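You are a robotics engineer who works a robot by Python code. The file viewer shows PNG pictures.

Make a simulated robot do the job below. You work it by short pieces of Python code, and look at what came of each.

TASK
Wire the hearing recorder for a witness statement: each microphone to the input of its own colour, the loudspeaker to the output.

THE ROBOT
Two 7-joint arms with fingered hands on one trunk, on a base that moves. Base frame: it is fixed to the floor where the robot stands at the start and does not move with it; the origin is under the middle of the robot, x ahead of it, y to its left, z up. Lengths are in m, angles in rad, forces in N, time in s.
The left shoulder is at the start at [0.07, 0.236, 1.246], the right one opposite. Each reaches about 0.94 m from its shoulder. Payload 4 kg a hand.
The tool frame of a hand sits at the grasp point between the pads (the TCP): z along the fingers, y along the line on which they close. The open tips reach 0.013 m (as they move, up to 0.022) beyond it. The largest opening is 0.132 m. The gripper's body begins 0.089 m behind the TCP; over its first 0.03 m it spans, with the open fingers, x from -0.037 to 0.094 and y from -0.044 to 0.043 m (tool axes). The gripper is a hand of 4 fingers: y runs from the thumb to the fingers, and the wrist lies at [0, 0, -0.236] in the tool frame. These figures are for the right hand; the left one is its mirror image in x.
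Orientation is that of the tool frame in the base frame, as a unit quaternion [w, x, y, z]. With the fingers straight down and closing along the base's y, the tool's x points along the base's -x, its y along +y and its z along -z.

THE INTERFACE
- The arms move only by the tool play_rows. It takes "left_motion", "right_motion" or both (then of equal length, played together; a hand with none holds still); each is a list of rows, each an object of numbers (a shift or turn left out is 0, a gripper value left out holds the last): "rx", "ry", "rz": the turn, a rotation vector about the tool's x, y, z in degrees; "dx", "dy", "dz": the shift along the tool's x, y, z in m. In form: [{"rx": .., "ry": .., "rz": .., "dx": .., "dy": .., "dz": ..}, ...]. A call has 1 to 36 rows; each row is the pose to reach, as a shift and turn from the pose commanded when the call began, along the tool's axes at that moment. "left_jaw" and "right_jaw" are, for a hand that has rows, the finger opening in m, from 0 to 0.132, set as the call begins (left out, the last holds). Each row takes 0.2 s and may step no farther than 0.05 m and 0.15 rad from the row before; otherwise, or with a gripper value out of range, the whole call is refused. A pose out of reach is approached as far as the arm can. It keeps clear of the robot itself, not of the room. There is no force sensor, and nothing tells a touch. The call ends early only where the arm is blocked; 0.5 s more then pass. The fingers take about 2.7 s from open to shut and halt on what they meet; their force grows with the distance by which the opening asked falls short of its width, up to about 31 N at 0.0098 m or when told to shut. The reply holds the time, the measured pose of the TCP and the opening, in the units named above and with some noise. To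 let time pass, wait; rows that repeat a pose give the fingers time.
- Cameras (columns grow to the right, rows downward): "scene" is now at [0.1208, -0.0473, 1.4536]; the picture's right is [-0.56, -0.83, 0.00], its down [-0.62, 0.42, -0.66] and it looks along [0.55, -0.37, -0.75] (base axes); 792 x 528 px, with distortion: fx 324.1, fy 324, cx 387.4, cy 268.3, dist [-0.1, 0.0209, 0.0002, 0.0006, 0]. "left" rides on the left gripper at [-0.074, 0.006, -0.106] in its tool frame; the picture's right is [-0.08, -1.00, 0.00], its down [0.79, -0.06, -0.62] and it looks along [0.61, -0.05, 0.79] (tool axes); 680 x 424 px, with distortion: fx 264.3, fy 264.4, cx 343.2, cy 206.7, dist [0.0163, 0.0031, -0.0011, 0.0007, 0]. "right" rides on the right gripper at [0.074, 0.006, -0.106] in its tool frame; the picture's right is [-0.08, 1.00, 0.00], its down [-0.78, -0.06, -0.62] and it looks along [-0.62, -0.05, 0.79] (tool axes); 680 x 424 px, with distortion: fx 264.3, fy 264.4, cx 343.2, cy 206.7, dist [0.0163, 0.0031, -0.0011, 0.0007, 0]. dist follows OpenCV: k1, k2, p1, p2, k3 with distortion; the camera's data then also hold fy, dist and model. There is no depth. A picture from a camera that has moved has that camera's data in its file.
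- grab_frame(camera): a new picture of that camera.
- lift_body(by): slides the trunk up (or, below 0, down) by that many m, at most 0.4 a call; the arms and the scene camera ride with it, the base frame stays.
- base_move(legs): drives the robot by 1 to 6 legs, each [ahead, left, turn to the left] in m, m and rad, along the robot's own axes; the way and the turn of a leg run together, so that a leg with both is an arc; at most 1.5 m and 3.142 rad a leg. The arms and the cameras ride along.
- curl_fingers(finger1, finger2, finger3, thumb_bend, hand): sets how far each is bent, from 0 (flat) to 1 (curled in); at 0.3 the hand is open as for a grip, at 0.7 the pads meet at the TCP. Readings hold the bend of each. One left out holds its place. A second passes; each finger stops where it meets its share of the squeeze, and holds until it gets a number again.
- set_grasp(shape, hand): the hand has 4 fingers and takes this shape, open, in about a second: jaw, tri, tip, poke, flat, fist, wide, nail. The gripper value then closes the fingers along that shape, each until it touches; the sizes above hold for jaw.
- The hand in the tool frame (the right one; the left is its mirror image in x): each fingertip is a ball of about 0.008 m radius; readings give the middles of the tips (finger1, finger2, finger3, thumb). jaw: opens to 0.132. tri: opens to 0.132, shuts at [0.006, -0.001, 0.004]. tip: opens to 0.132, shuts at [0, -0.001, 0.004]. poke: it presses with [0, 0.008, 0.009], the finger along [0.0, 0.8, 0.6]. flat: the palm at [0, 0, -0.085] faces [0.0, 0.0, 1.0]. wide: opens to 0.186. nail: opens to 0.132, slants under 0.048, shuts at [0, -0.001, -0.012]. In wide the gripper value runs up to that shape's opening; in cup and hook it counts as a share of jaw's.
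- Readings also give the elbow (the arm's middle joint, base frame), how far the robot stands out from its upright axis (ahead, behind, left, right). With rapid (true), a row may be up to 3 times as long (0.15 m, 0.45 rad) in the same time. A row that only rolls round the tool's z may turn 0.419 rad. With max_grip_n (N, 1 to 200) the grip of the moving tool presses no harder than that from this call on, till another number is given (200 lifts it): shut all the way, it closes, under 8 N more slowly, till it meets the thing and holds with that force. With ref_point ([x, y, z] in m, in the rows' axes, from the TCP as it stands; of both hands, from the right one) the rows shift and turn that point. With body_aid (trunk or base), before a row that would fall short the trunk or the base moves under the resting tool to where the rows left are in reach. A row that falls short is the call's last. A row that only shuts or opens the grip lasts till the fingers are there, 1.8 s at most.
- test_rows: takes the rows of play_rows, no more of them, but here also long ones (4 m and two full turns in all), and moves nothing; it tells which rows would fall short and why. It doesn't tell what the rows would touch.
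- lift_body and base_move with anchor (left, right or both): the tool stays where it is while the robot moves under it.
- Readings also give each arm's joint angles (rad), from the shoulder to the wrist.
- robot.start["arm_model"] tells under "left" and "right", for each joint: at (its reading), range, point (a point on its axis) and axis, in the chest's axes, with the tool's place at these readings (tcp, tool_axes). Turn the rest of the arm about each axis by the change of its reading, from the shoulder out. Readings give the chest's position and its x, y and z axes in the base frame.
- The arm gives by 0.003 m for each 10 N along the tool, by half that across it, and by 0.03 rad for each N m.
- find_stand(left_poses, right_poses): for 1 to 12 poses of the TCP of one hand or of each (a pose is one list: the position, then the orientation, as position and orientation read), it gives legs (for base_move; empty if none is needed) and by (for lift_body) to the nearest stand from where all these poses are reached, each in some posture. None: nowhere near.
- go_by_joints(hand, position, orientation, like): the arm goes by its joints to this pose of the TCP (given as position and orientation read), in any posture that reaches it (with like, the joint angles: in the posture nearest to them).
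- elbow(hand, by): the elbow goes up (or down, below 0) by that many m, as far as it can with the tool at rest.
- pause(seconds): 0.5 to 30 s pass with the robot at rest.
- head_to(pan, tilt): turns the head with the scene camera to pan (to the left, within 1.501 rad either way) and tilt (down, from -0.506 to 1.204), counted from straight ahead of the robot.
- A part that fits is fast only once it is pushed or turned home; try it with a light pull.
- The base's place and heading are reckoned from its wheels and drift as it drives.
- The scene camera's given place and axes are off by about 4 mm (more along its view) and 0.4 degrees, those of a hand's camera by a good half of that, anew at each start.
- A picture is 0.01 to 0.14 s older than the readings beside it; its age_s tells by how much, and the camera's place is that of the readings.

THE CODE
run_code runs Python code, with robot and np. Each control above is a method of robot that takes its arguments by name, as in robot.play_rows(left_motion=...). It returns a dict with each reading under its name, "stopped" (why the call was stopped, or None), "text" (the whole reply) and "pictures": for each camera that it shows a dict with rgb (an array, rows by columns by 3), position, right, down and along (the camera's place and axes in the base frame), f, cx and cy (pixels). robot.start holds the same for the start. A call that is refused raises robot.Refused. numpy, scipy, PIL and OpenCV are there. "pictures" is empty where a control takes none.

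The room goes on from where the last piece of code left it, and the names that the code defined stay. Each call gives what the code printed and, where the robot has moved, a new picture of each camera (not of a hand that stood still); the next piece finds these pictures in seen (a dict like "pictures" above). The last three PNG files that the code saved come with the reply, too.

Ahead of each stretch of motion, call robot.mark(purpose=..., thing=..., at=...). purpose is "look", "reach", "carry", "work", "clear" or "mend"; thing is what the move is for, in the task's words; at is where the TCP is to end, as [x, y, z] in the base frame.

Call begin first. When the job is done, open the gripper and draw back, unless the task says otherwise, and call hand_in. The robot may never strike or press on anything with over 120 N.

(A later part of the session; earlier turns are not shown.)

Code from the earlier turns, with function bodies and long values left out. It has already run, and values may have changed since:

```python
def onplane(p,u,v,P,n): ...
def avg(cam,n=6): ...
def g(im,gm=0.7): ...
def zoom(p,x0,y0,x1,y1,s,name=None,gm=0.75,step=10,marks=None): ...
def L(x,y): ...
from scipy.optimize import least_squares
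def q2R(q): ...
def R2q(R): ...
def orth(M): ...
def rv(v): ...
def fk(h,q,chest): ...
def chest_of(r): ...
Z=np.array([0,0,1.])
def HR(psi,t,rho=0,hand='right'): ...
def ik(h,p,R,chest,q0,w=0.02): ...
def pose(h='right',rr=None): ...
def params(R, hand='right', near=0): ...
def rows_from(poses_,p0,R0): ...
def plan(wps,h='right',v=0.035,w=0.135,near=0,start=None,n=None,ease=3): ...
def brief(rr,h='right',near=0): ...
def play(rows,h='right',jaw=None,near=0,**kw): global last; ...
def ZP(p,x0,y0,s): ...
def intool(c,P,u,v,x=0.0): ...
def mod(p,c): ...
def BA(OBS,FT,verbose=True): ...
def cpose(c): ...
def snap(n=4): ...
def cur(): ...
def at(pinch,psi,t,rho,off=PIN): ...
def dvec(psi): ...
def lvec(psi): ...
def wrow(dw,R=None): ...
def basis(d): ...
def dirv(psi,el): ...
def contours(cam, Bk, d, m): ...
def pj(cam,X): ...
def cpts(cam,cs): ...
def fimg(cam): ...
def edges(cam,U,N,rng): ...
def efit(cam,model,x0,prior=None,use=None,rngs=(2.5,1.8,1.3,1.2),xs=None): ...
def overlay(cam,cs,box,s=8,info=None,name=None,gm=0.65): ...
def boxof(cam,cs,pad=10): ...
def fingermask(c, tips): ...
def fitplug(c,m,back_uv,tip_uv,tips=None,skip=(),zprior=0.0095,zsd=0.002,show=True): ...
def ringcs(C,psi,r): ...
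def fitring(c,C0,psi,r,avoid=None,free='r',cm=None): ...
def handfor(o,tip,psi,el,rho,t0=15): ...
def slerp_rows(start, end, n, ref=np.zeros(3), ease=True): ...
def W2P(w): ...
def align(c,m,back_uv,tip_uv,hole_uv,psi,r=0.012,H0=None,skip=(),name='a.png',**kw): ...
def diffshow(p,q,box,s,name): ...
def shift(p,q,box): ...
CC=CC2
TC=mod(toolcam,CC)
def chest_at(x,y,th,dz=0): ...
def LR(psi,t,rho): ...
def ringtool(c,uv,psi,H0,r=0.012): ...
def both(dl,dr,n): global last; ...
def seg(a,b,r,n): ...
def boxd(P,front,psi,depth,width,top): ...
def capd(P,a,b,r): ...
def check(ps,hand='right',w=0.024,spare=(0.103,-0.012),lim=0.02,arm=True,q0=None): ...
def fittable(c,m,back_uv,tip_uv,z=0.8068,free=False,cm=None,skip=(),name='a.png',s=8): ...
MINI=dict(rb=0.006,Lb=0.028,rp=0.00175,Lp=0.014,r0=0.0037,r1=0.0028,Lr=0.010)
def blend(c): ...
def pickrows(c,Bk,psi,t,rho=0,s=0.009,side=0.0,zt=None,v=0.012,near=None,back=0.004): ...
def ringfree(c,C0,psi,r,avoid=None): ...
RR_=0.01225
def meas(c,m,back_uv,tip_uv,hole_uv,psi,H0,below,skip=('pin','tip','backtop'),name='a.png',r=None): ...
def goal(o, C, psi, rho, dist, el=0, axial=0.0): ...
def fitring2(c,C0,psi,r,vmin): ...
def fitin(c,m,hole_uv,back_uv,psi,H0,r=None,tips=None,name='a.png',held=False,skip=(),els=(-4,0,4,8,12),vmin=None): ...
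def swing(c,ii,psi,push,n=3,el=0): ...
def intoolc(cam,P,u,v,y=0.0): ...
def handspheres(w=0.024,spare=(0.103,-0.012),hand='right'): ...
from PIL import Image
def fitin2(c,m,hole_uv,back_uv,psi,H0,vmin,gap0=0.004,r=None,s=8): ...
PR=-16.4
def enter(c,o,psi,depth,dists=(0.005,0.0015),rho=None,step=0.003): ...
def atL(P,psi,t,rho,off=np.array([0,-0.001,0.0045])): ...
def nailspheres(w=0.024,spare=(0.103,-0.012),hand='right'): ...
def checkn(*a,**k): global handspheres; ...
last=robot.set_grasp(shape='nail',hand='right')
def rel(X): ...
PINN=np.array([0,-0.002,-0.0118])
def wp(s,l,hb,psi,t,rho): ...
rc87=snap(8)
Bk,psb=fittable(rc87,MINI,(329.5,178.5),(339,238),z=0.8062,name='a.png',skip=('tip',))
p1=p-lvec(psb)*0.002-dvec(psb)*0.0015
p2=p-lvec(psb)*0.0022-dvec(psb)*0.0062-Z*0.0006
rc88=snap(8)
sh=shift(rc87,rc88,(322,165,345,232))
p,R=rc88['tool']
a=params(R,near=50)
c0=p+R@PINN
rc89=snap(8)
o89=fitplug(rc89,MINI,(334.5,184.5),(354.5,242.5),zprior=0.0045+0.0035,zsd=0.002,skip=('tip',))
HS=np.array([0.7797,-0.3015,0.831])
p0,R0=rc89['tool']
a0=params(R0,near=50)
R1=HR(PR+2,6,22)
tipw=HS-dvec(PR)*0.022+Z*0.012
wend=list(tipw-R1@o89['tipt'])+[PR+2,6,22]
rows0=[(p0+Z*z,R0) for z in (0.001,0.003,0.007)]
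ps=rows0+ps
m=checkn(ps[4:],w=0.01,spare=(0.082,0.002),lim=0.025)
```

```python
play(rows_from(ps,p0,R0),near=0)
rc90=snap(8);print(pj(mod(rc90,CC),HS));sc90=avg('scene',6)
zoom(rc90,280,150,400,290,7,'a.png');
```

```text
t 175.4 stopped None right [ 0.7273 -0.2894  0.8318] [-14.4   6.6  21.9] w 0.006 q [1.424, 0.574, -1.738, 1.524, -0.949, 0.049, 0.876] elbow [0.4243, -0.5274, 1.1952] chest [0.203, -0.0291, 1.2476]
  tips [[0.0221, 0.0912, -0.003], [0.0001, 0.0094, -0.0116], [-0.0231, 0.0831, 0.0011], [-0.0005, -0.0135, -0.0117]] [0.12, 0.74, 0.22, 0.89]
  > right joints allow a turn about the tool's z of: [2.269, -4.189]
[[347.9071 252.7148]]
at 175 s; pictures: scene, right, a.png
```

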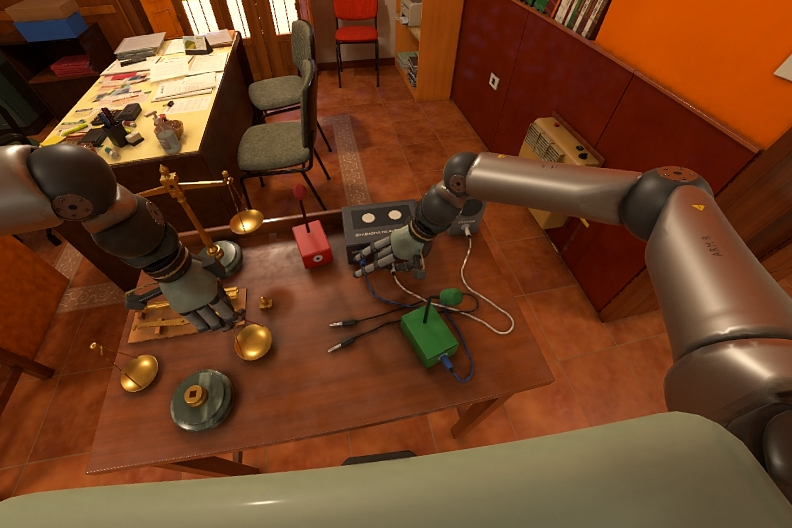

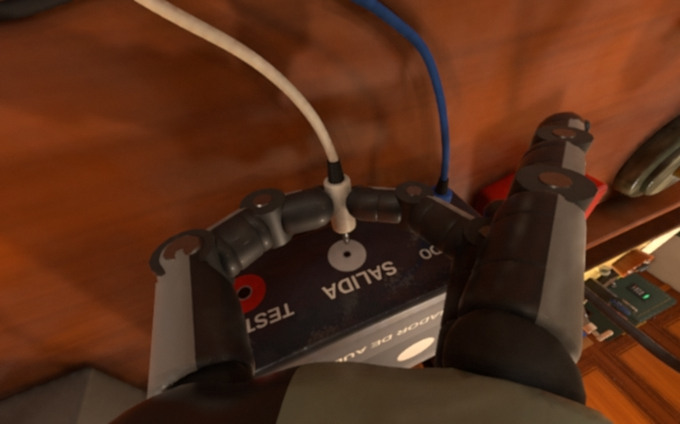

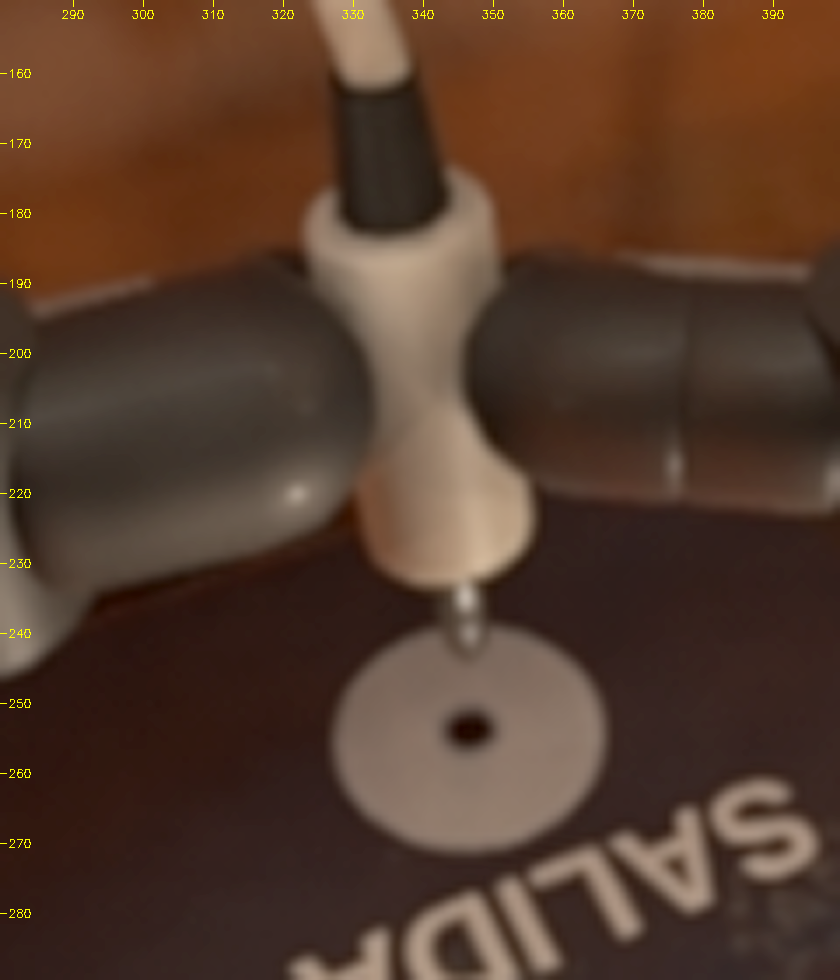

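```python
o=fitplug(rc90,MINI,(336.5,179.5),(346.3,241.5),zprior=0.0045+0.0055,zsd=0.003,skip=())
o90=meas(rc90,MINI,(336.5,179.5),(346.3,241.5),(346.7,254.3),PR,HS,0.0058,skip=())
for dpsi in (0,4,8):
  for rho in (22,30):
    for depth in (0.003,0.006):
        w=handfor(o90,o90['C']+dvec(PR)*depth,PR+dpsi,0,rho,t0=5);print(dpsi,rho,depth,np.round(w[3:],1),end='');checkn([W2P(w)],w=0.008,spare=(0.082,0.002),lim=0.01,arm=False)
```

```text
init [10.0763 -1.1836 -6.2621] [2.2 0.6] | fit [ 9.9221 -1.3287 -6.7492] [2.2 2.2] sd [0.27 0.04 0.39] [0.09 0.28] below,along [5.283  9.8918]
 tip [ 0.7568 -0.2989  0.8402] heading -14.1 elev 4.7
init [ 9.8652 -1.2111 -5.9275] [2.2 0.5] | fit [ 9.5335 -1.3674 -6.1985] [2.1 1.9] sd [0.09 0.03 0.11] [0.09 0.19] below,along [5.7732 9.5118]
 tip [ 0.7572 -0.2989  0.8399] heading -14.2 elev 5.0
 ring [ 0.7781 -0.3026  0.8324] sd [0.4  0.05 0.25] tip-hole mm: axial -21.1 left -2.3 up 7.5
0 22 0.003 [-18.7   1.1  22. ]  near: [('spare', 'rec', -2.9, 0)]
0 22 0.006 [-18.7   1.1  22. ]  near: [('spare', 'rec', -5.9, 0)]
0 30 0.003 [-18.9   0.7  30. ]  near: [('spare', 'rec', -2.9, 0)]
0 30 0.006 [-18.9   0.7  30. ]  near: [('spare', 'rec', -5.9, 0)]
4 22 0.003 [-14.7   1.1  22. ]  near: [('spare', 'rec', 2.3, 0)]
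4 22 0.006 [-14.7   1.1  22. ]  near: [('spare', 'rec', -0.7, 0)]
4 30 0.003 [-14.9   0.7  30. ]  near: [('spare', 'rec', 2.0, 0)]
4 30 0.006 [-14.9   0.7  30. ]  near: [('spare', 'rec', -1.0, 0)]
8 22 0.003 [-10.7   1.1  22. ]  near: [('spare', 'rec', 5.6, 0)]
8 22 0.006 [-10.7   1.1  22. ]  near: [('spare', 'rec', 2.6, 0), ('thumb', 'rec', 8.1, 0)]
8 30 0.003 [-10.9   0.7  30. ]  near: [('spare', 'rec', 5.4, 0), ('body', 'rec', 9.7, 0)]
8 30 0.006 [-10.9   0.7  30. ]  near: [('spare', 'rec', 2.6, 0), ('body', 'rec', 7.7, 0), ('thumb', 'rec', 7.8, 0)]
at 175 s; pictures: a.png
```

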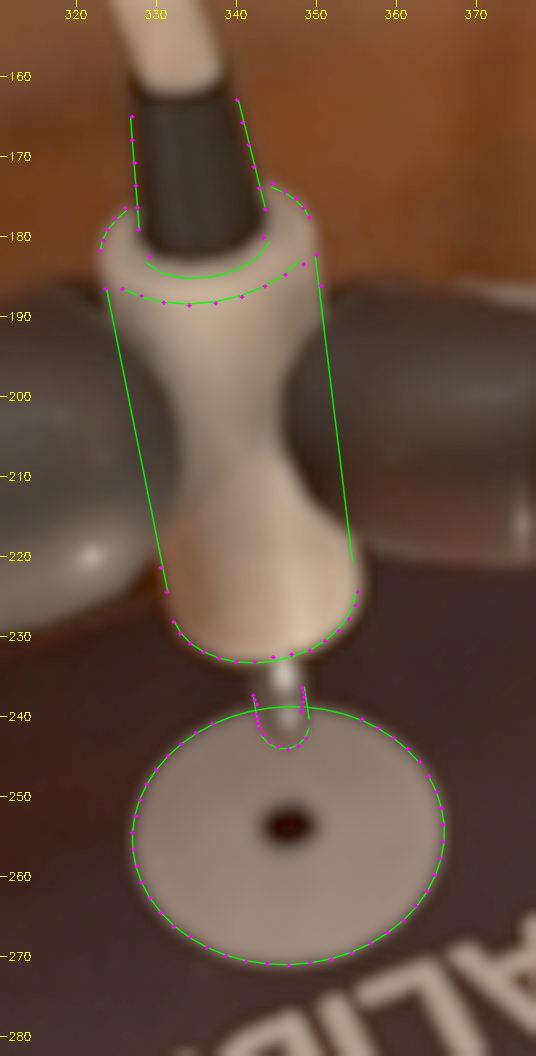

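```python
o90=meas(rc90,MINI,(336.3,178),(346.3,241.5),(346.7,254.3),PR,HS,0.0055,skip=('backtop',))
w,v=goal(o90,o90['C'],PR+5.5,22,0.005,el=1.5);print(np.round(w,4))
```

```text
init [10.7263 -1.2167 -6.0346] [ 2.3 -0.6] | fit [ 9.9558 -1.3681 -6.3539] [2.2 1.3] sd [0.09 0.03 0.12] [0.09 0.26] below,along [5.5223 9.9985]
 tip [ 0.7567 -0.2989  0.8405] heading -14.4 elev 5.6
 ring [ 0.7781 -0.3026  0.8324] sd [0.4  0.05 0.25] tip-hole mm: axial -21.6 left -2.5 up 8.1
[  0.7455  -0.294    0.8295 -12.6867   2.0292  22.    ]
at 175 s; pictures: a.png
```

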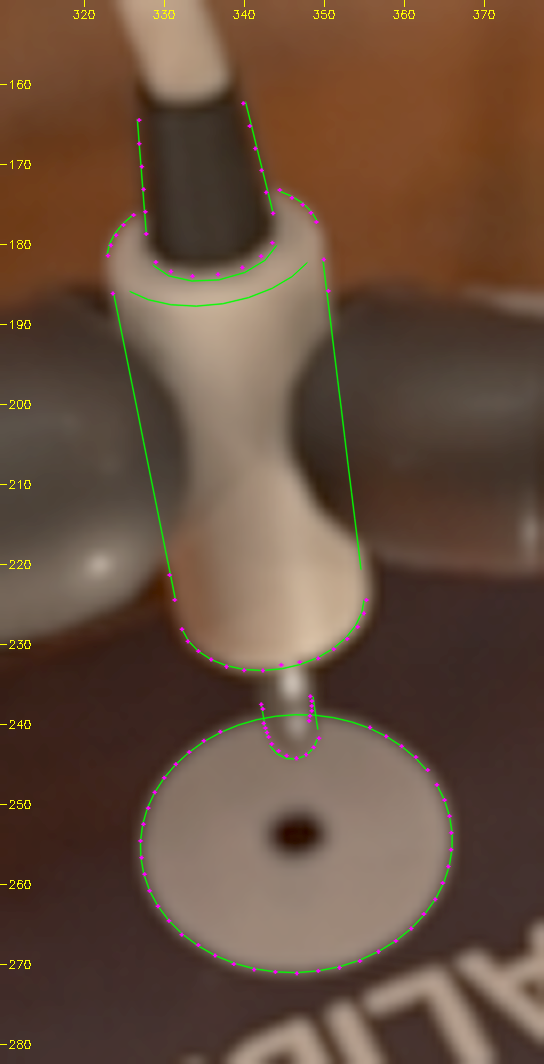

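```python
w,v=goal(o90,o90['C'],PR+5.5,22,0.0058,el=1.5)
rows,ps=plan([w],near=0,v=0.007,w=0.03,start=rc90['tool']);print(len(rows));checkn(ps,w=0.008,spare=(0.082,0.002),lim=0.02)
robot.mark(purpose='carry',thing='plug of the loudspeaker lead',at=list(w[:3]))
play(rows,near=0)
rc91=snap(8)
zoom(rc91,300,150,390,275,8,'a.png');
```

```text
7
  near: [('spare', 'rec', 9.5, 6), ('spare', 'gplug', 14.6, 6), ('thumb', 'rec', 19.2, 6)]
t 176.9 stopped None right [ 0.7464 -0.294   0.8286] [-12.7   2.2  21.9] w 0.006 q [1.445, 0.476, -1.759, 1.321, -1.009, 0.204, 0.77] elbow [0.447, -0.5033, 1.2015] chest [0.2033, -0.0289, 1.2476]
  tips [[0.0221, 0.0912, -0.003], [0.0001, 0.0094, -0.0116], [-0.0231, 0.0831, 0.0011], [-0.0005, -0.0135, -0.0117]] [0.12, 0.74, 0.22, 0.89]
  > right joints allow a turn about the tool's z of: [2.443, -4.189]
at 177 s; pictures: scene, right, a.png
```

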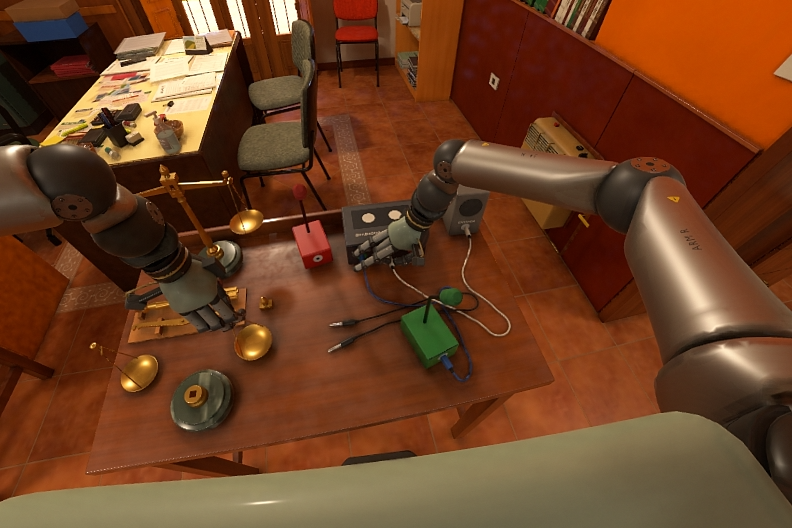

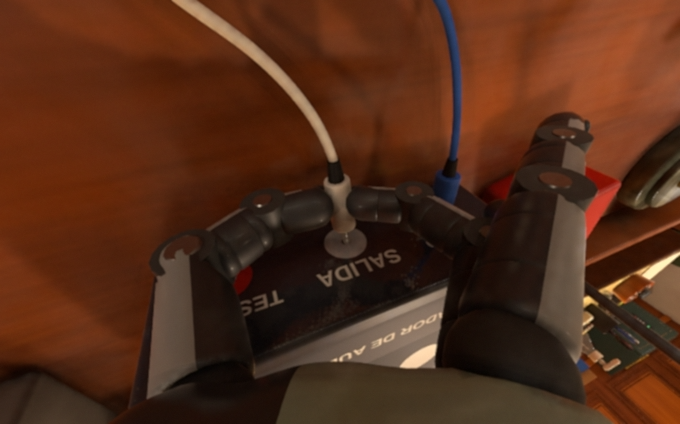

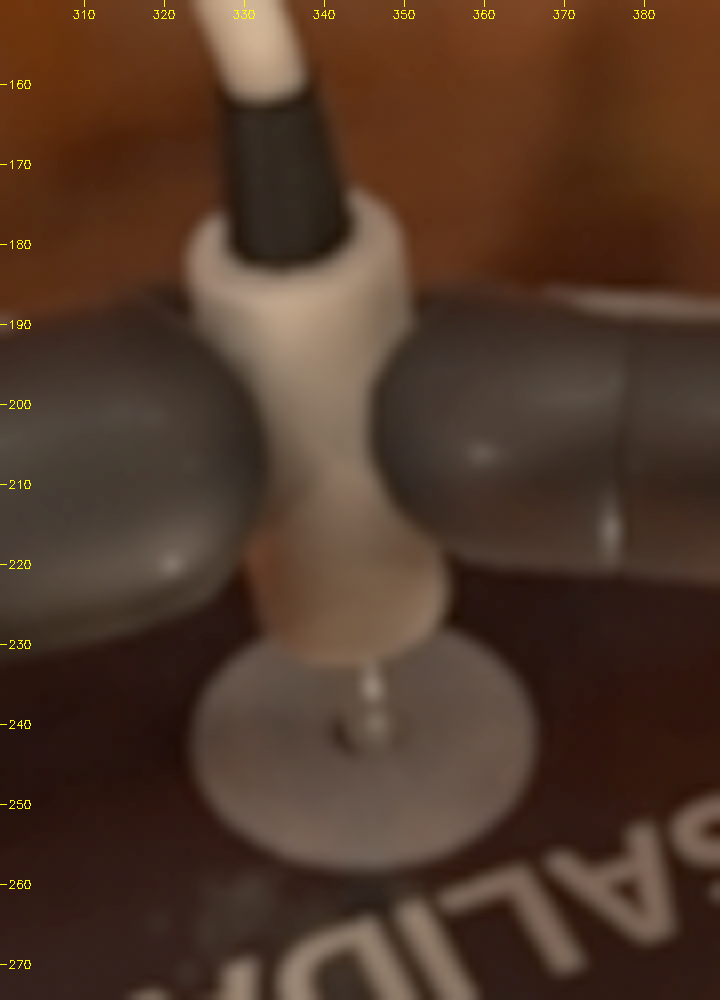

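```python
print('plug shift',shift(rc90,rc91,(325,160,350,190)))
cm=mod(rc91,CC);C0=onplane(cm,345,241.5,HS,dvec(PR))
C,ri=fitring2(rc91,C0,PR,RR_,lambda u:np.where(np.abs(u-343)<15,245,230));p,R=rc91['tool']
o91=dict(o90);o91['C']=C;tipw=p+R@o90['tipt'];e=tipw-C;print(C,'tip-hole axial %.1f left %.1f up %.1f'%(e@dvec(PR)*1000,e@lvec(PR)*1000,e[2]*1000))
def enter2(c,o,psi,depth,dists,step=0.002):
    p,R=c['tool'];m=o['m'];ball=o['tipt']-o['dt']*m['rp'];v=ball-TC['position'];v=R@(v/np.linalg.norm(v))
    P=[o['C']-v*d for d in dists]+[o['C']+dvec(psi)*0.0008];end=o['C']+dvec(psi)*(depth-m['rp']);l_=P[-1]
    n=max(1,int(np.ceil(np.linalg.norm(end-l_)/step)));P+=[l_+(end-l_)*(k+1)/n for k in range(n)]
    ps=[(x-R@ball,R) for x in P];return rows_from(ps,p,R),ps
rows,ps=enter2(rc91,o91,PR,0.005,(0.0038,0.002,0.0006));print(p,np.array([q for q,_ in ps]));checkn(ps,w=0.008,spare=(0.082,0.002),lim=0.01)
if abs(e@lvec(PR)+0.0015)<0.003 and -0.006<e@dvec(PR)<0:
    robot.mark(purpose='carry',thing='plug of the loudspeaker lead',at=list(ps[-1][0]))
    play(rows,near=0)
    rc92=snap(8);print(rc92['tool'][0]-ps[-1][0])
    diffshow(rc91,rc92,(305,155,385,265),8,'a.png')
```

```text
plug shift [-0.03  0.06]
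[ 0.7768 -0.3015  0.8316] tip-hole axial -2.6 left -0.8 up 4.1
[ 0.7436 -0.2923  0.8294] [[ 0.7451 -0.2928  0.8278]
 [ 0.7465 -0.2927  0.8267]
 [ 0.7475 -0.2927  0.8258]
 [ 0.7488 -0.2929  0.8254]
 [ 0.7499 -0.2932  0.8254]
 [ 0.7511 -0.2936  0.8254]]
  near: [('spare', 'rec', 3.7, 5)]
t 178.6 stopped None right [ 0.7523 -0.297   0.8252] [-12.7   2.2  21.9] w 0.0062 q [1.442, 0.454, -1.766, 1.278, -1.007, 0.218, 0.749] elbow [0.4547, -0.497, 1.1995] chest [0.2026, -0.0289, 1.2476]
  tips [[0.0221, 0.0912, -0.003], [0.0001, 0.0094, -0.0116], [-0.0231, 0.0831, 0.0011], [-0.0005, -0.0135, -0.0117]] [0.12, 0.74, 0.22, 0.89]
  > right joints allow a turn about the tool's z of: [2.443, -4.189]
[ 0.0002 -0.0014  0.0008]
at 179 s; pictures: scene, right, a.png
```

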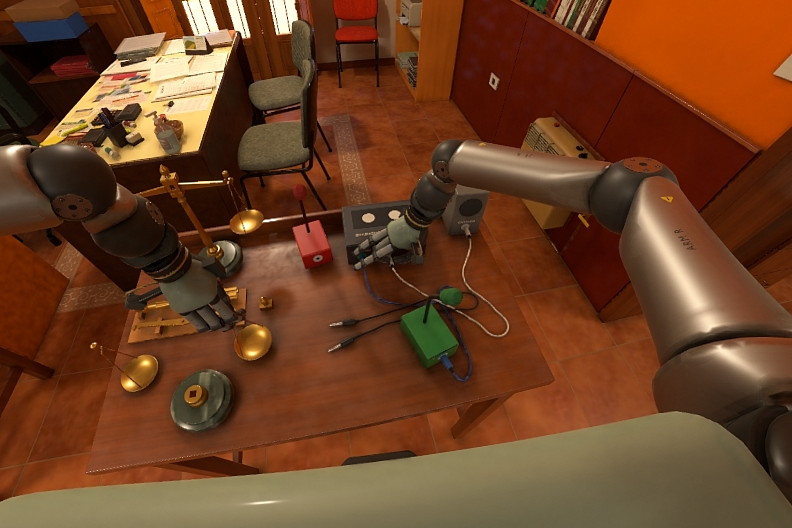

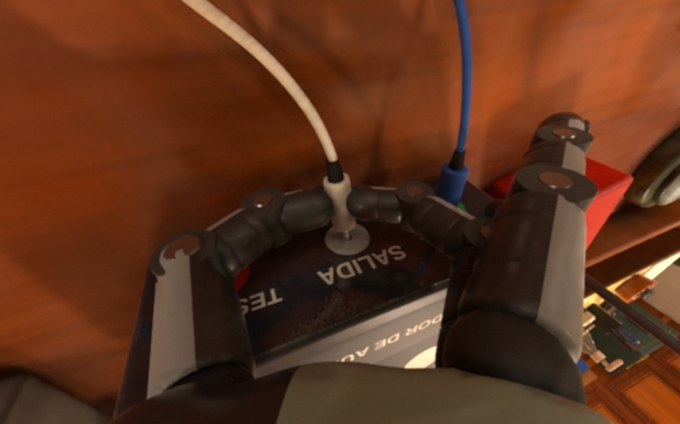

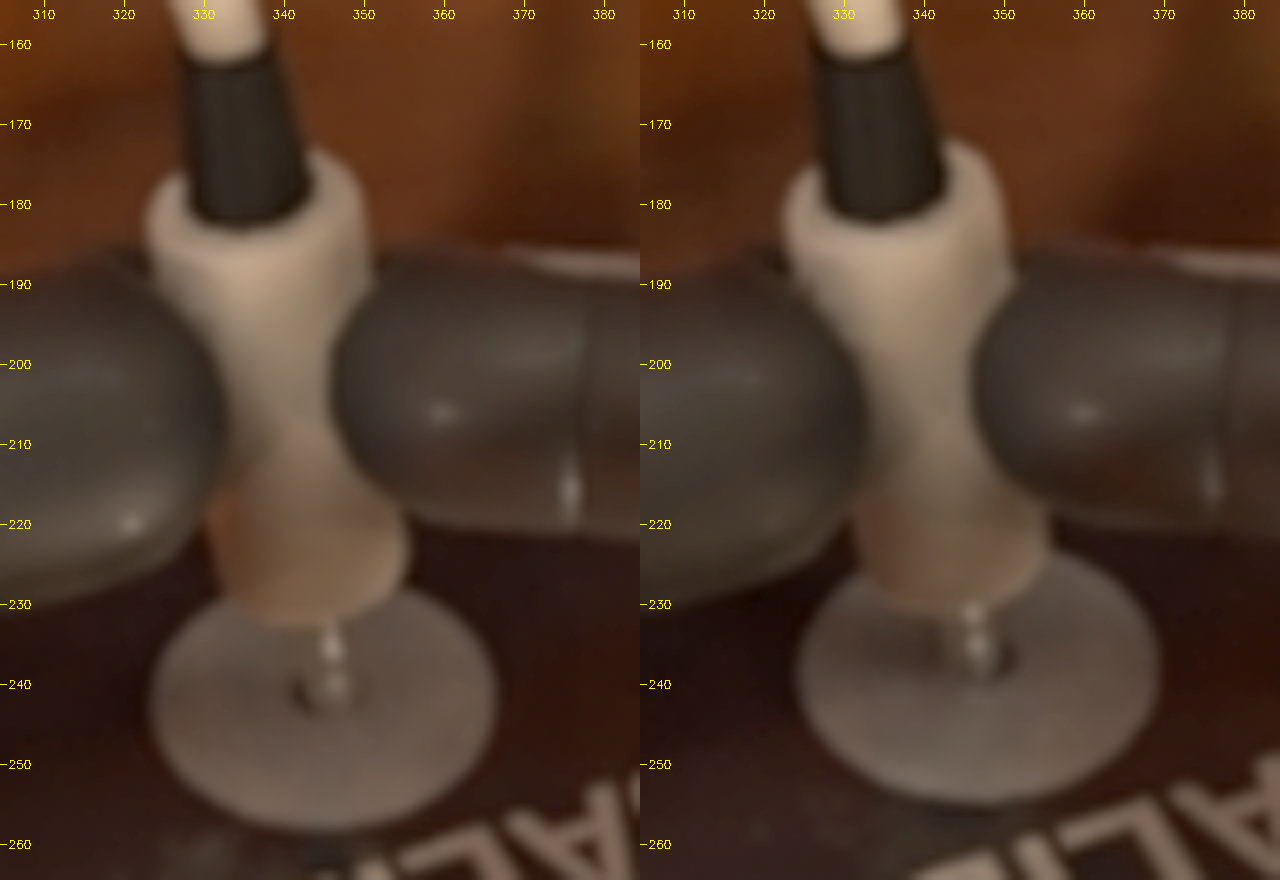

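```python
H=rc92['tool'][0]+dvec(PR)*0.028;H[2]=0.831
i92=fitin2(rc92,MINI,(346.8,238.3),(336.2,179),PR,H,228,gap0=0.011);Image.fromarray(i92['im']).save('a.png')
p,R=rc92['tool'];print('back in tool',R.T@(i92['Bk']-p)*1000,'hole in tool',R.T@(i92['C']-p)*1000)
o92=fitplug(rc92,MINI,(336.2,177.5),(346,239.5),zprior=0.0045+0.0055,zsd=0.0001,skip=('backtop','tip','pin'))
e=o92['tip']-i92['C'];print('tip-hole axial %.1f left %.1f up %.1f'%(e@dvec(PR)*1000,e@lvec(PR)*1000,e[2]*1000))
print('ring moved in tool',(R.T@(i92['C']-p)-rc91['tool'][1].T@(C-rc91['tool'][0]))*1000, last['chest axes'])
```

```text
ring [ 0.7783 -0.3025  0.8317] gap 10.8 mm heading -9.1 elev 0.6 sd [0.0002 0.1277 0.3753]
back in tool [10.5044 -1.5605 -6.6218] hole in tool [-28.1967   0.749   -4.5496]
init [11.2342 -1.204  -6.4275] [2.1 1.4] | fit [10.8372 -1.5629 -6.327 ] [3.2 1.3] sd [0.1  0.04 0.13] [0.16 0.32] below,along [ 5.5548 10.8727]
 tip [ 0.7811 -0.3034  0.8326] heading -9.9 elev 2.2
tip-hole axial 2.9 left -0.1 up 0.9
ring moved in tool [ 6.3138  1.49   -3.2879] [[0.9456, -0.3254, -0.0034], [0.3254, 0.9456, -0.0006], [0.0034, -0.0005, 1.0]]
at 179 s; pictures: a.png
```

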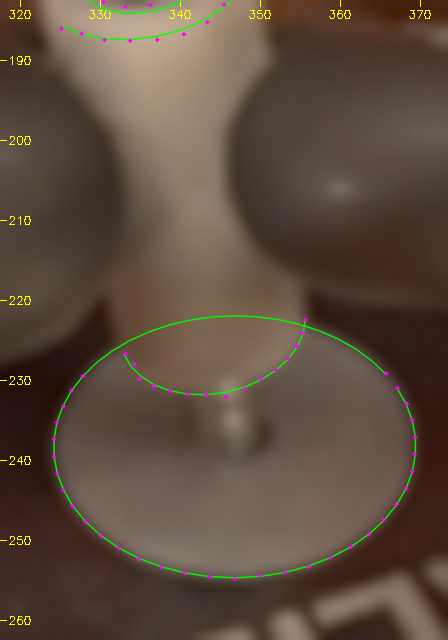

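```python
p,R=rc92['tool']
d1=R[:,1]*0.0012+dvec(PR)*0.0003;d2=R[:,1]*0.0022+dvec(PR)*0.0012;d3=R[:,1]*0.0026+dvec(PR)*0.0026
robot.mark(purpose='work',thing='plug of the loudspeaker lead',at=list(p+d3))
play([wrow(d,R) for d in (d1,d2,d3)],jaw=0.0,near=0,max_grip_n=8)
rc93=snap(8);print(rc93['tool'][0]-p-d3,last['chest axes'])
diffshow(rc92,rc93,(305,155,385,265),8,'a.png')
```

```text
t 179.7 stopped None right [ 0.7544 -0.2934  0.8266] [-12.4   2.4  22.1] w 0.0053 q [1.44, 0.445, -1.766, 1.264, -1.007, 0.222, 0.745] elbow [0.4526, -0.4929, 1.1994] chest [0.2028, -0.0289, 1.2463]
  tips [[0.0224, 0.0853, 0.0009], [0.0001, 0.0094, -0.0116], [-0.0235, 0.0785, 0.0033], [-0.0005, -0.0135, -0.0117]] [0.2, 0.74, 0.25, 0.89]
  > right joints allow a turn about the tool's z of: [2.443, -4.189]
[-0.0012 -0.0002 -0.0004] [[0.9455, -0.3256, -0.0028], [0.3256, 0.9455, -0.0004], [0.0028, -0.0006, 1.0]]
at 180 s; pictures: scene, a.png
```

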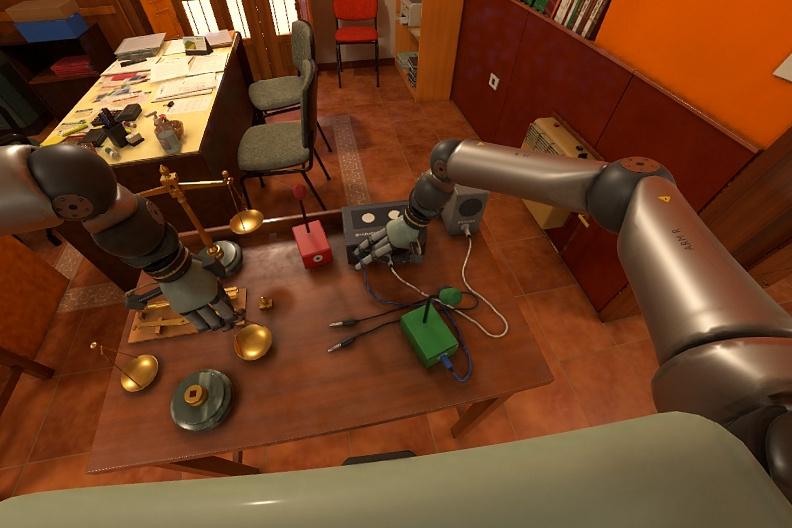

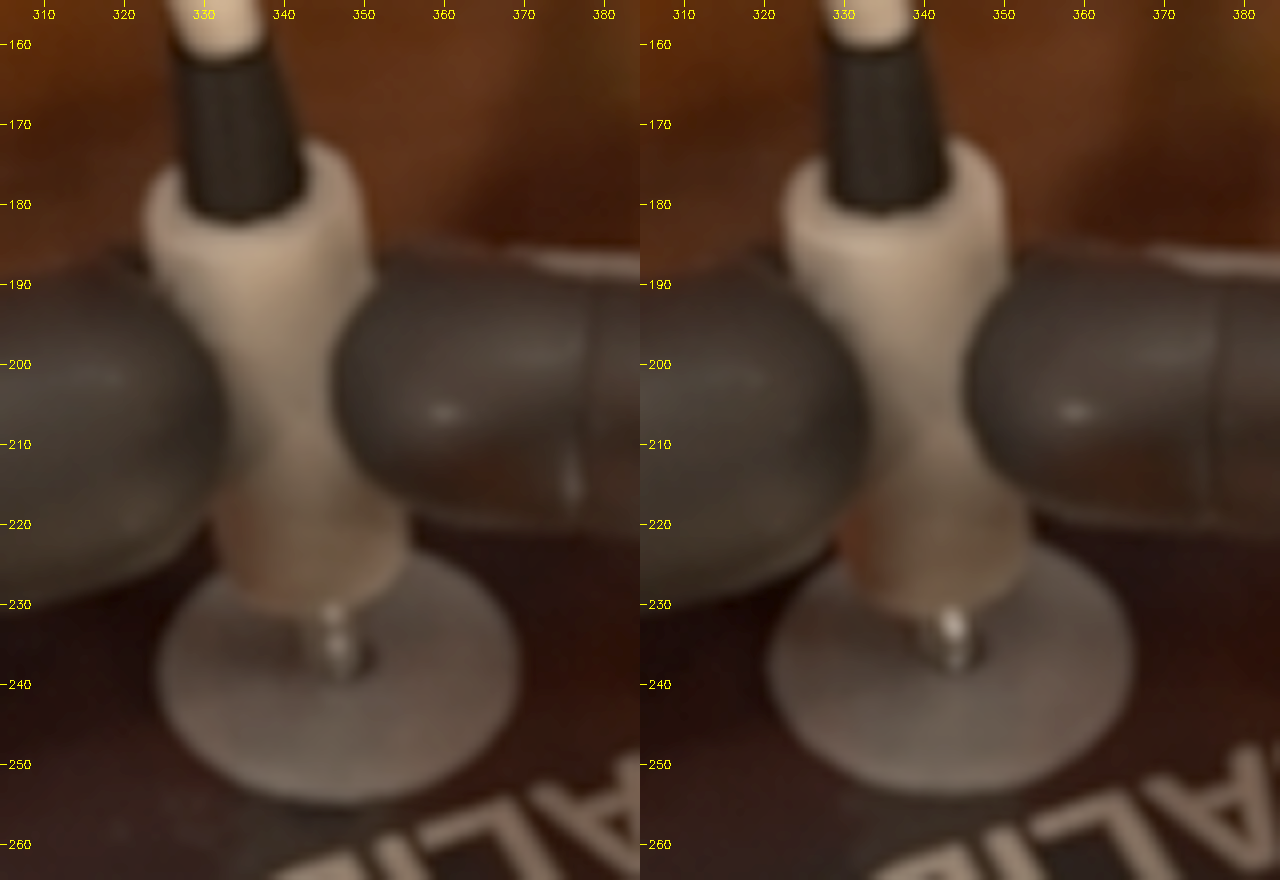

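```python
p,R=rc93['tool']
pc=p+dvec(PR)*0.002
dw=[-dvec(PR)*0.0005]*2+[-dvec(PR)*a+R[:,2]*b for a,b in ((0.004,0.002),(0.010,0.0045),(0.016,0.006),(0.0195,0.0065))]
ps=[(p+d,R) for d in dw];checkn(ps,w=0.018,lim=0.01)
robot.mark(purpose='reach',thing='plug of the loudspeaker lead',at=list(ps[-1][0]))
play(rows_from(ps,pc,R),jaw=0.018,near=0)
rc94=snap(8);print(rc94['tool'][0]-ps[-1][0],last['chest axes'])
zoom(rc94,295,160,390,290,7,'a.png');
```

```text
near: [('spare', 'rec', 4.6, 0)]
t 181.4 stopped None right [ 0.7367 -0.2859  0.8201] [-12.6   2.3  21.9] w 0.0185 q [1.421, 0.487, -1.751, 1.361, -0.998, 0.168, 0.785] elbow [0.4449, -0.5053, 1.1954] chest [0.2024, -0.0296, 1.2469]
  tips [[0.0236, 0.1003, -0.011], [0.0002, 0.0173, -0.0111], [-0.0232, 0.1015, -0.0118], [-0.0003, -0.0194, -0.0123]] [0.03, 0.7, 0.02, 0.54]
  > right joints allow a turn about the tool's z of: [2.443, -4.189]
[0.0004 0.002  0.0007] [[0.9456, -0.3254, -0.0037], [0.3254, 0.9456, -0.0006], [0.0037, -0.0006, 1.0]]
at 181 s; pictures: scene, right, a.png
```

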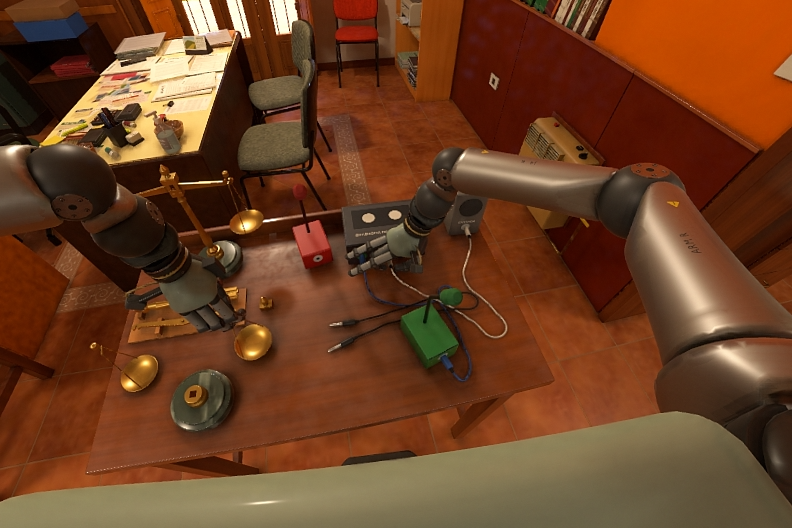

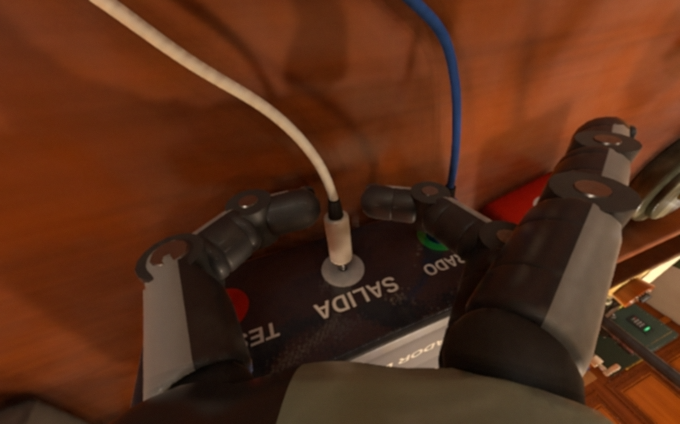

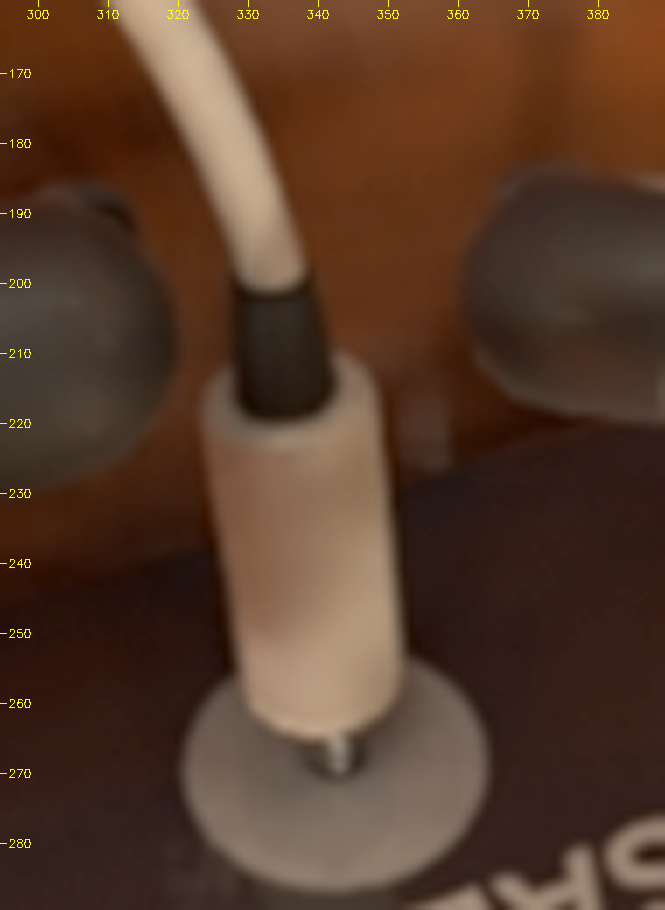

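```python
def fitin3(c,m,hole_uv,back_uv,psi,H0,vmin,gap0=0.004,s=8,parts=('backlow','front','relfoot','body','relief'),mask=False):
    cm=mod(c,CC);C0=onplane(cm,*hole_uv,H0,dvec(psi));a_,b_=np.array(back_uv,float),np.array(hole_uv,float)
    def use(U,nm):
        t=np.clip((U-a_)@(b_-a_)/((b_-a_)@(b_-a_)),0,1);ok=np.linalg.norm(U-a_-t[:,None]*(b_-a_),axis=1)>15.5
        ok|=U[:,1]>b_[1]+3
        return (ok&(U[:,1]>vmin)).astype(float)
    C,ri=efit(cm,lambda y:ringcs(y,psi,RR_),C0,use=use,xs=[.001]*3)
    def model(y):
        d=dirv(y[1],y[2]);return [k for k in contours(cm,C-d*(y[0]+m['Lb']),d,m) if k[0] in parts]
    a=least_squares(lambda a:pj(cm,C-dirv(a[0],a[1])*(gap0+m['Lb']))[0]-back_uv,[psi,0]).x
    y,info=efit(cm,model,[gap0,a[0],a[1]],xs=[.001,1,1],rngs=(1.8,1.5,1.2,1.0),use=fingermask(c,last['right_fingertips']) if mask else None)
    d=dirv(y[1],y[2]);Bk=C-d*(y[0]+m['Lb']);p,R=c['tool']
    print('ring',C,'gap %.1f mm heading %.1f elev %.1f'%(y[0]*1000,y[1],y[2]),'back in tool',(R.T@(Bk-p)*1000).round(1),'hole in tool',(R.T@(C-p)*1000).round(1))
    cs=model(y)+ringcs(C,psi,RR_)
    overlay(cm,cs,boxof(cm,cs,10),s,{k:np.concatenate([info[k],ri[k]]) for k in ('E','W')},'a.png')
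    return dict(C=C,d=d,Bk=Bk,gap=y[0])
i94=fitin3(rc94,MINI,(342.5,269),(335.7,215.5),PR,HS,250,gap0=0.010)
```

```text
ring [ 0.7779 -0.3012  0.8323] gap 9.0 mm heading -14.3 elev 5.5 back in tool [-8.6 -3.4 -9. ] hole in tool [-45.6  -3.  -11.2]
at 181 s; pictures: a.png
```

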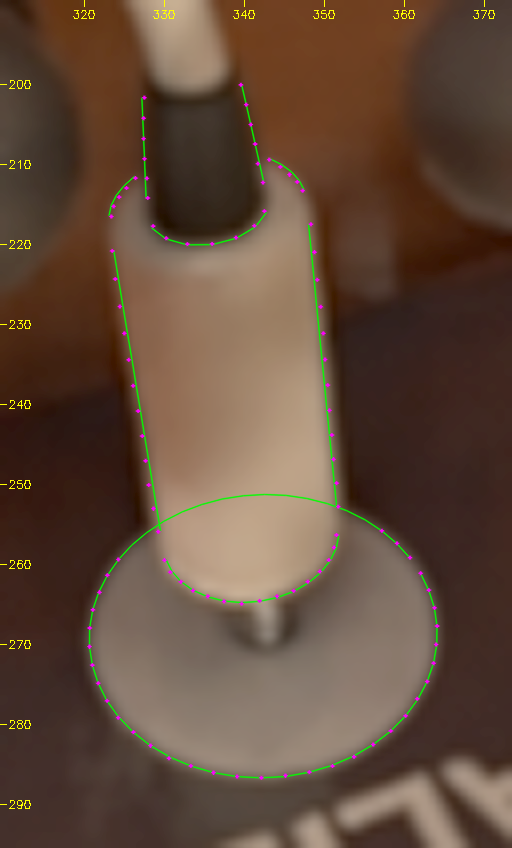

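```python
p,R=rc94['tool']
tgt=i94['Bk']-i94['d']*0.0065;dw=tgt-(p+R@PINN);print(R.T@dw*1000)
play([wrow(dw,R)]*4,jaw=0.0,near=0,max_grip_n=8)
rc95=snap(8);print(rc95['tool'][0]-p-dw,last['chest axes'])
diffshow(rc94,rc95,(305,170,385,290),7,'b.png')
```

```text
[-2.1239 -1.4966  3.2115]
t 182.7 stopped None right [ 0.7391 -0.2863  0.8173] [-12.6   2.3  22.1] w 0.0043 q [1.417, 0.478, -1.754, 1.344, -0.997, 0.171, 0.778] elbow [0.4438, -0.5039, 1.1921] chest [0.2024, -0.0297, 1.2468]
  tips [[0.0229, 0.0985, -0.0076], [0.0003, 0.0077, -0.0107], [-0.0225, 0.0984, -0.0086], [-0.0004, -0.0133, -0.0134]] [0.07, 0.75, 0.06, 0.9]
  > right joints allow a turn about the tool's z of: [2.443, -4.189]
[ 0.0005 -0.0014 -0.0001] [[0.9456, -0.3254, -0.0037], [0.3254, 0.9456, -0.0006], [0.0037, -0.0007, 1.0]]
at 183 s; pictures: scene, right, b.png
```

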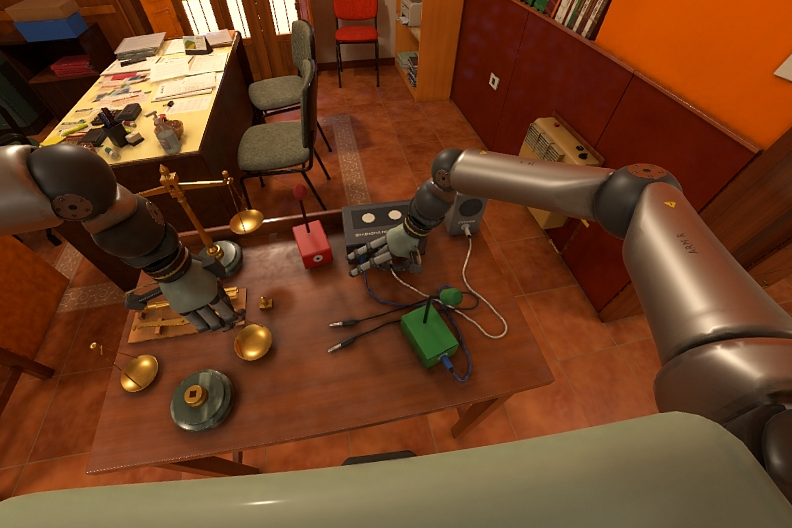

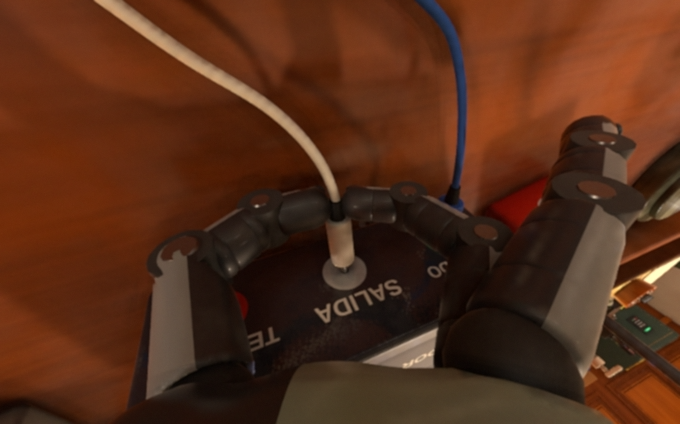

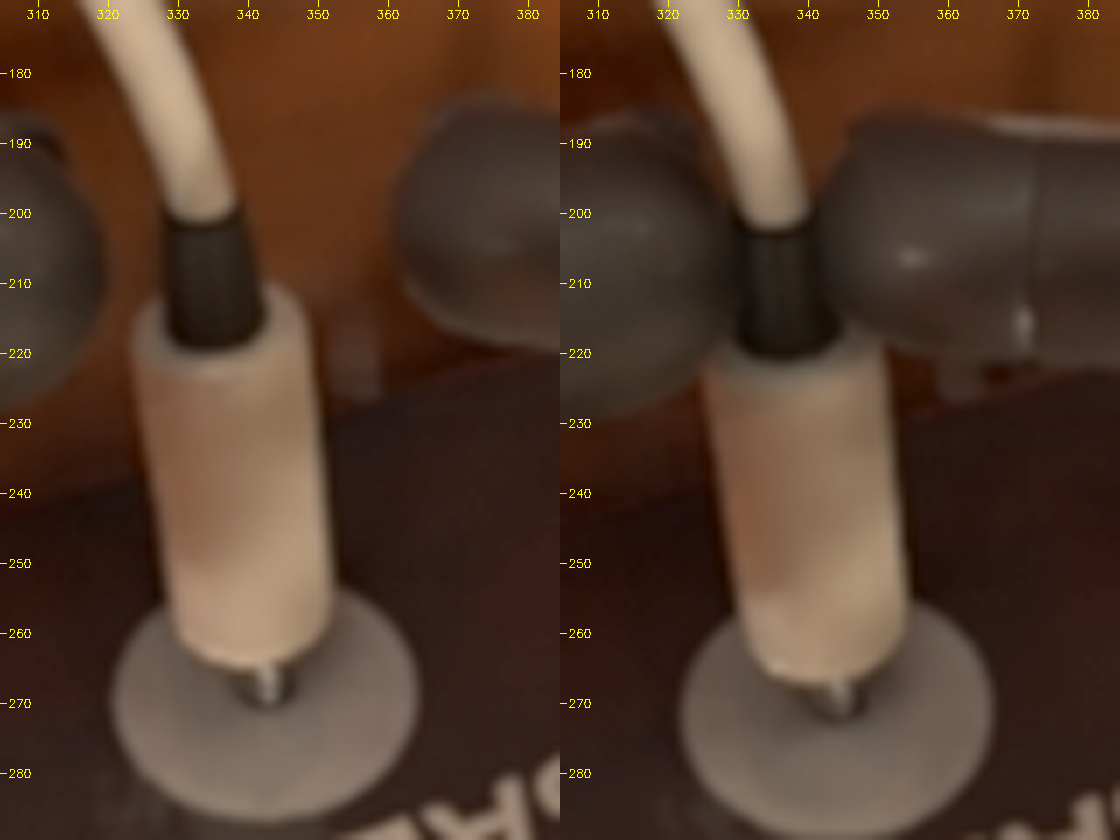

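```python
i95=fitin3(rc95,MINI,(344.3,271.3),(337.3,217),PR,HS,252,gap0=0.009,parts=('front','relfoot','body'),mask=True)
p,R=rc95['tool'];c0=p+R@PINN
L=i95['gap']+0.028+0.0065
lat=(i95['d']-dvec(PR))*L;lat-=dvec(PR)*(lat@dvec(PR));print('level by',lat*1000)
sc95=avg('scene',6);ps0=pose()[0]
robot.mark(purpose='work',thing='plug of the loudspeaker lead',at=list(p+lat+dvec(PR)*0.009))
play([wrow(lat*a+dvec(PR)*b,R) for a,b in ((0.5,0.0005),(0.9,0.0015),(1,0.004),(1,0.007),(1,0.010))],jaw=0.0,near=0,max_grip_n=22)
rc96=snap(8);print('moved',(pose()[0]-ps0)@dvec(PR)*1000,'of 10',last['chest axes'])
diffshow(rc95,rc96,(305,170,385,295),7,'b.png')
```

```text
ring [ 0.7786 -0.3029  0.832 ] gap 9.3 mm heading -13.9 elev 4.9 back in tool [ -6.4  -2.4 -12.5] hole in tool [-43.7  -1.9 -14.3]
level by [0.5386 1.8299 3.7645]
t 184.1 stopped None right [ 0.745  -0.2876  0.8195] [-12.7   2.   21.9] w 0.0018 q [1.421, 0.459, -1.754, 1.309, -1.005, 0.188, 0.77] elbow [0.4499, -0.498, 1.1937] chest [0.2011, -0.0289, 1.2472]
  tips [[0.0234, 0.0775, 0.0039], [0.0, 0.0054, -0.0125], [-0.0227, 0.0782, 0.0043], [-0.0002, -0.0121, -0.0136]] [0.26, 0.76, 0.26, 0.9]
  > right joints allow a turn about the tool's z of: [2.443, -4.189]
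moved 6.026996343682101 of 10 [[0.9455, -0.3256, -0.0025], [0.3256, 0.9455, -0.0004], [0.0025, -0.0004, 1.0]]
at 184 s; pictures: scene, right, a.png, b.png
```

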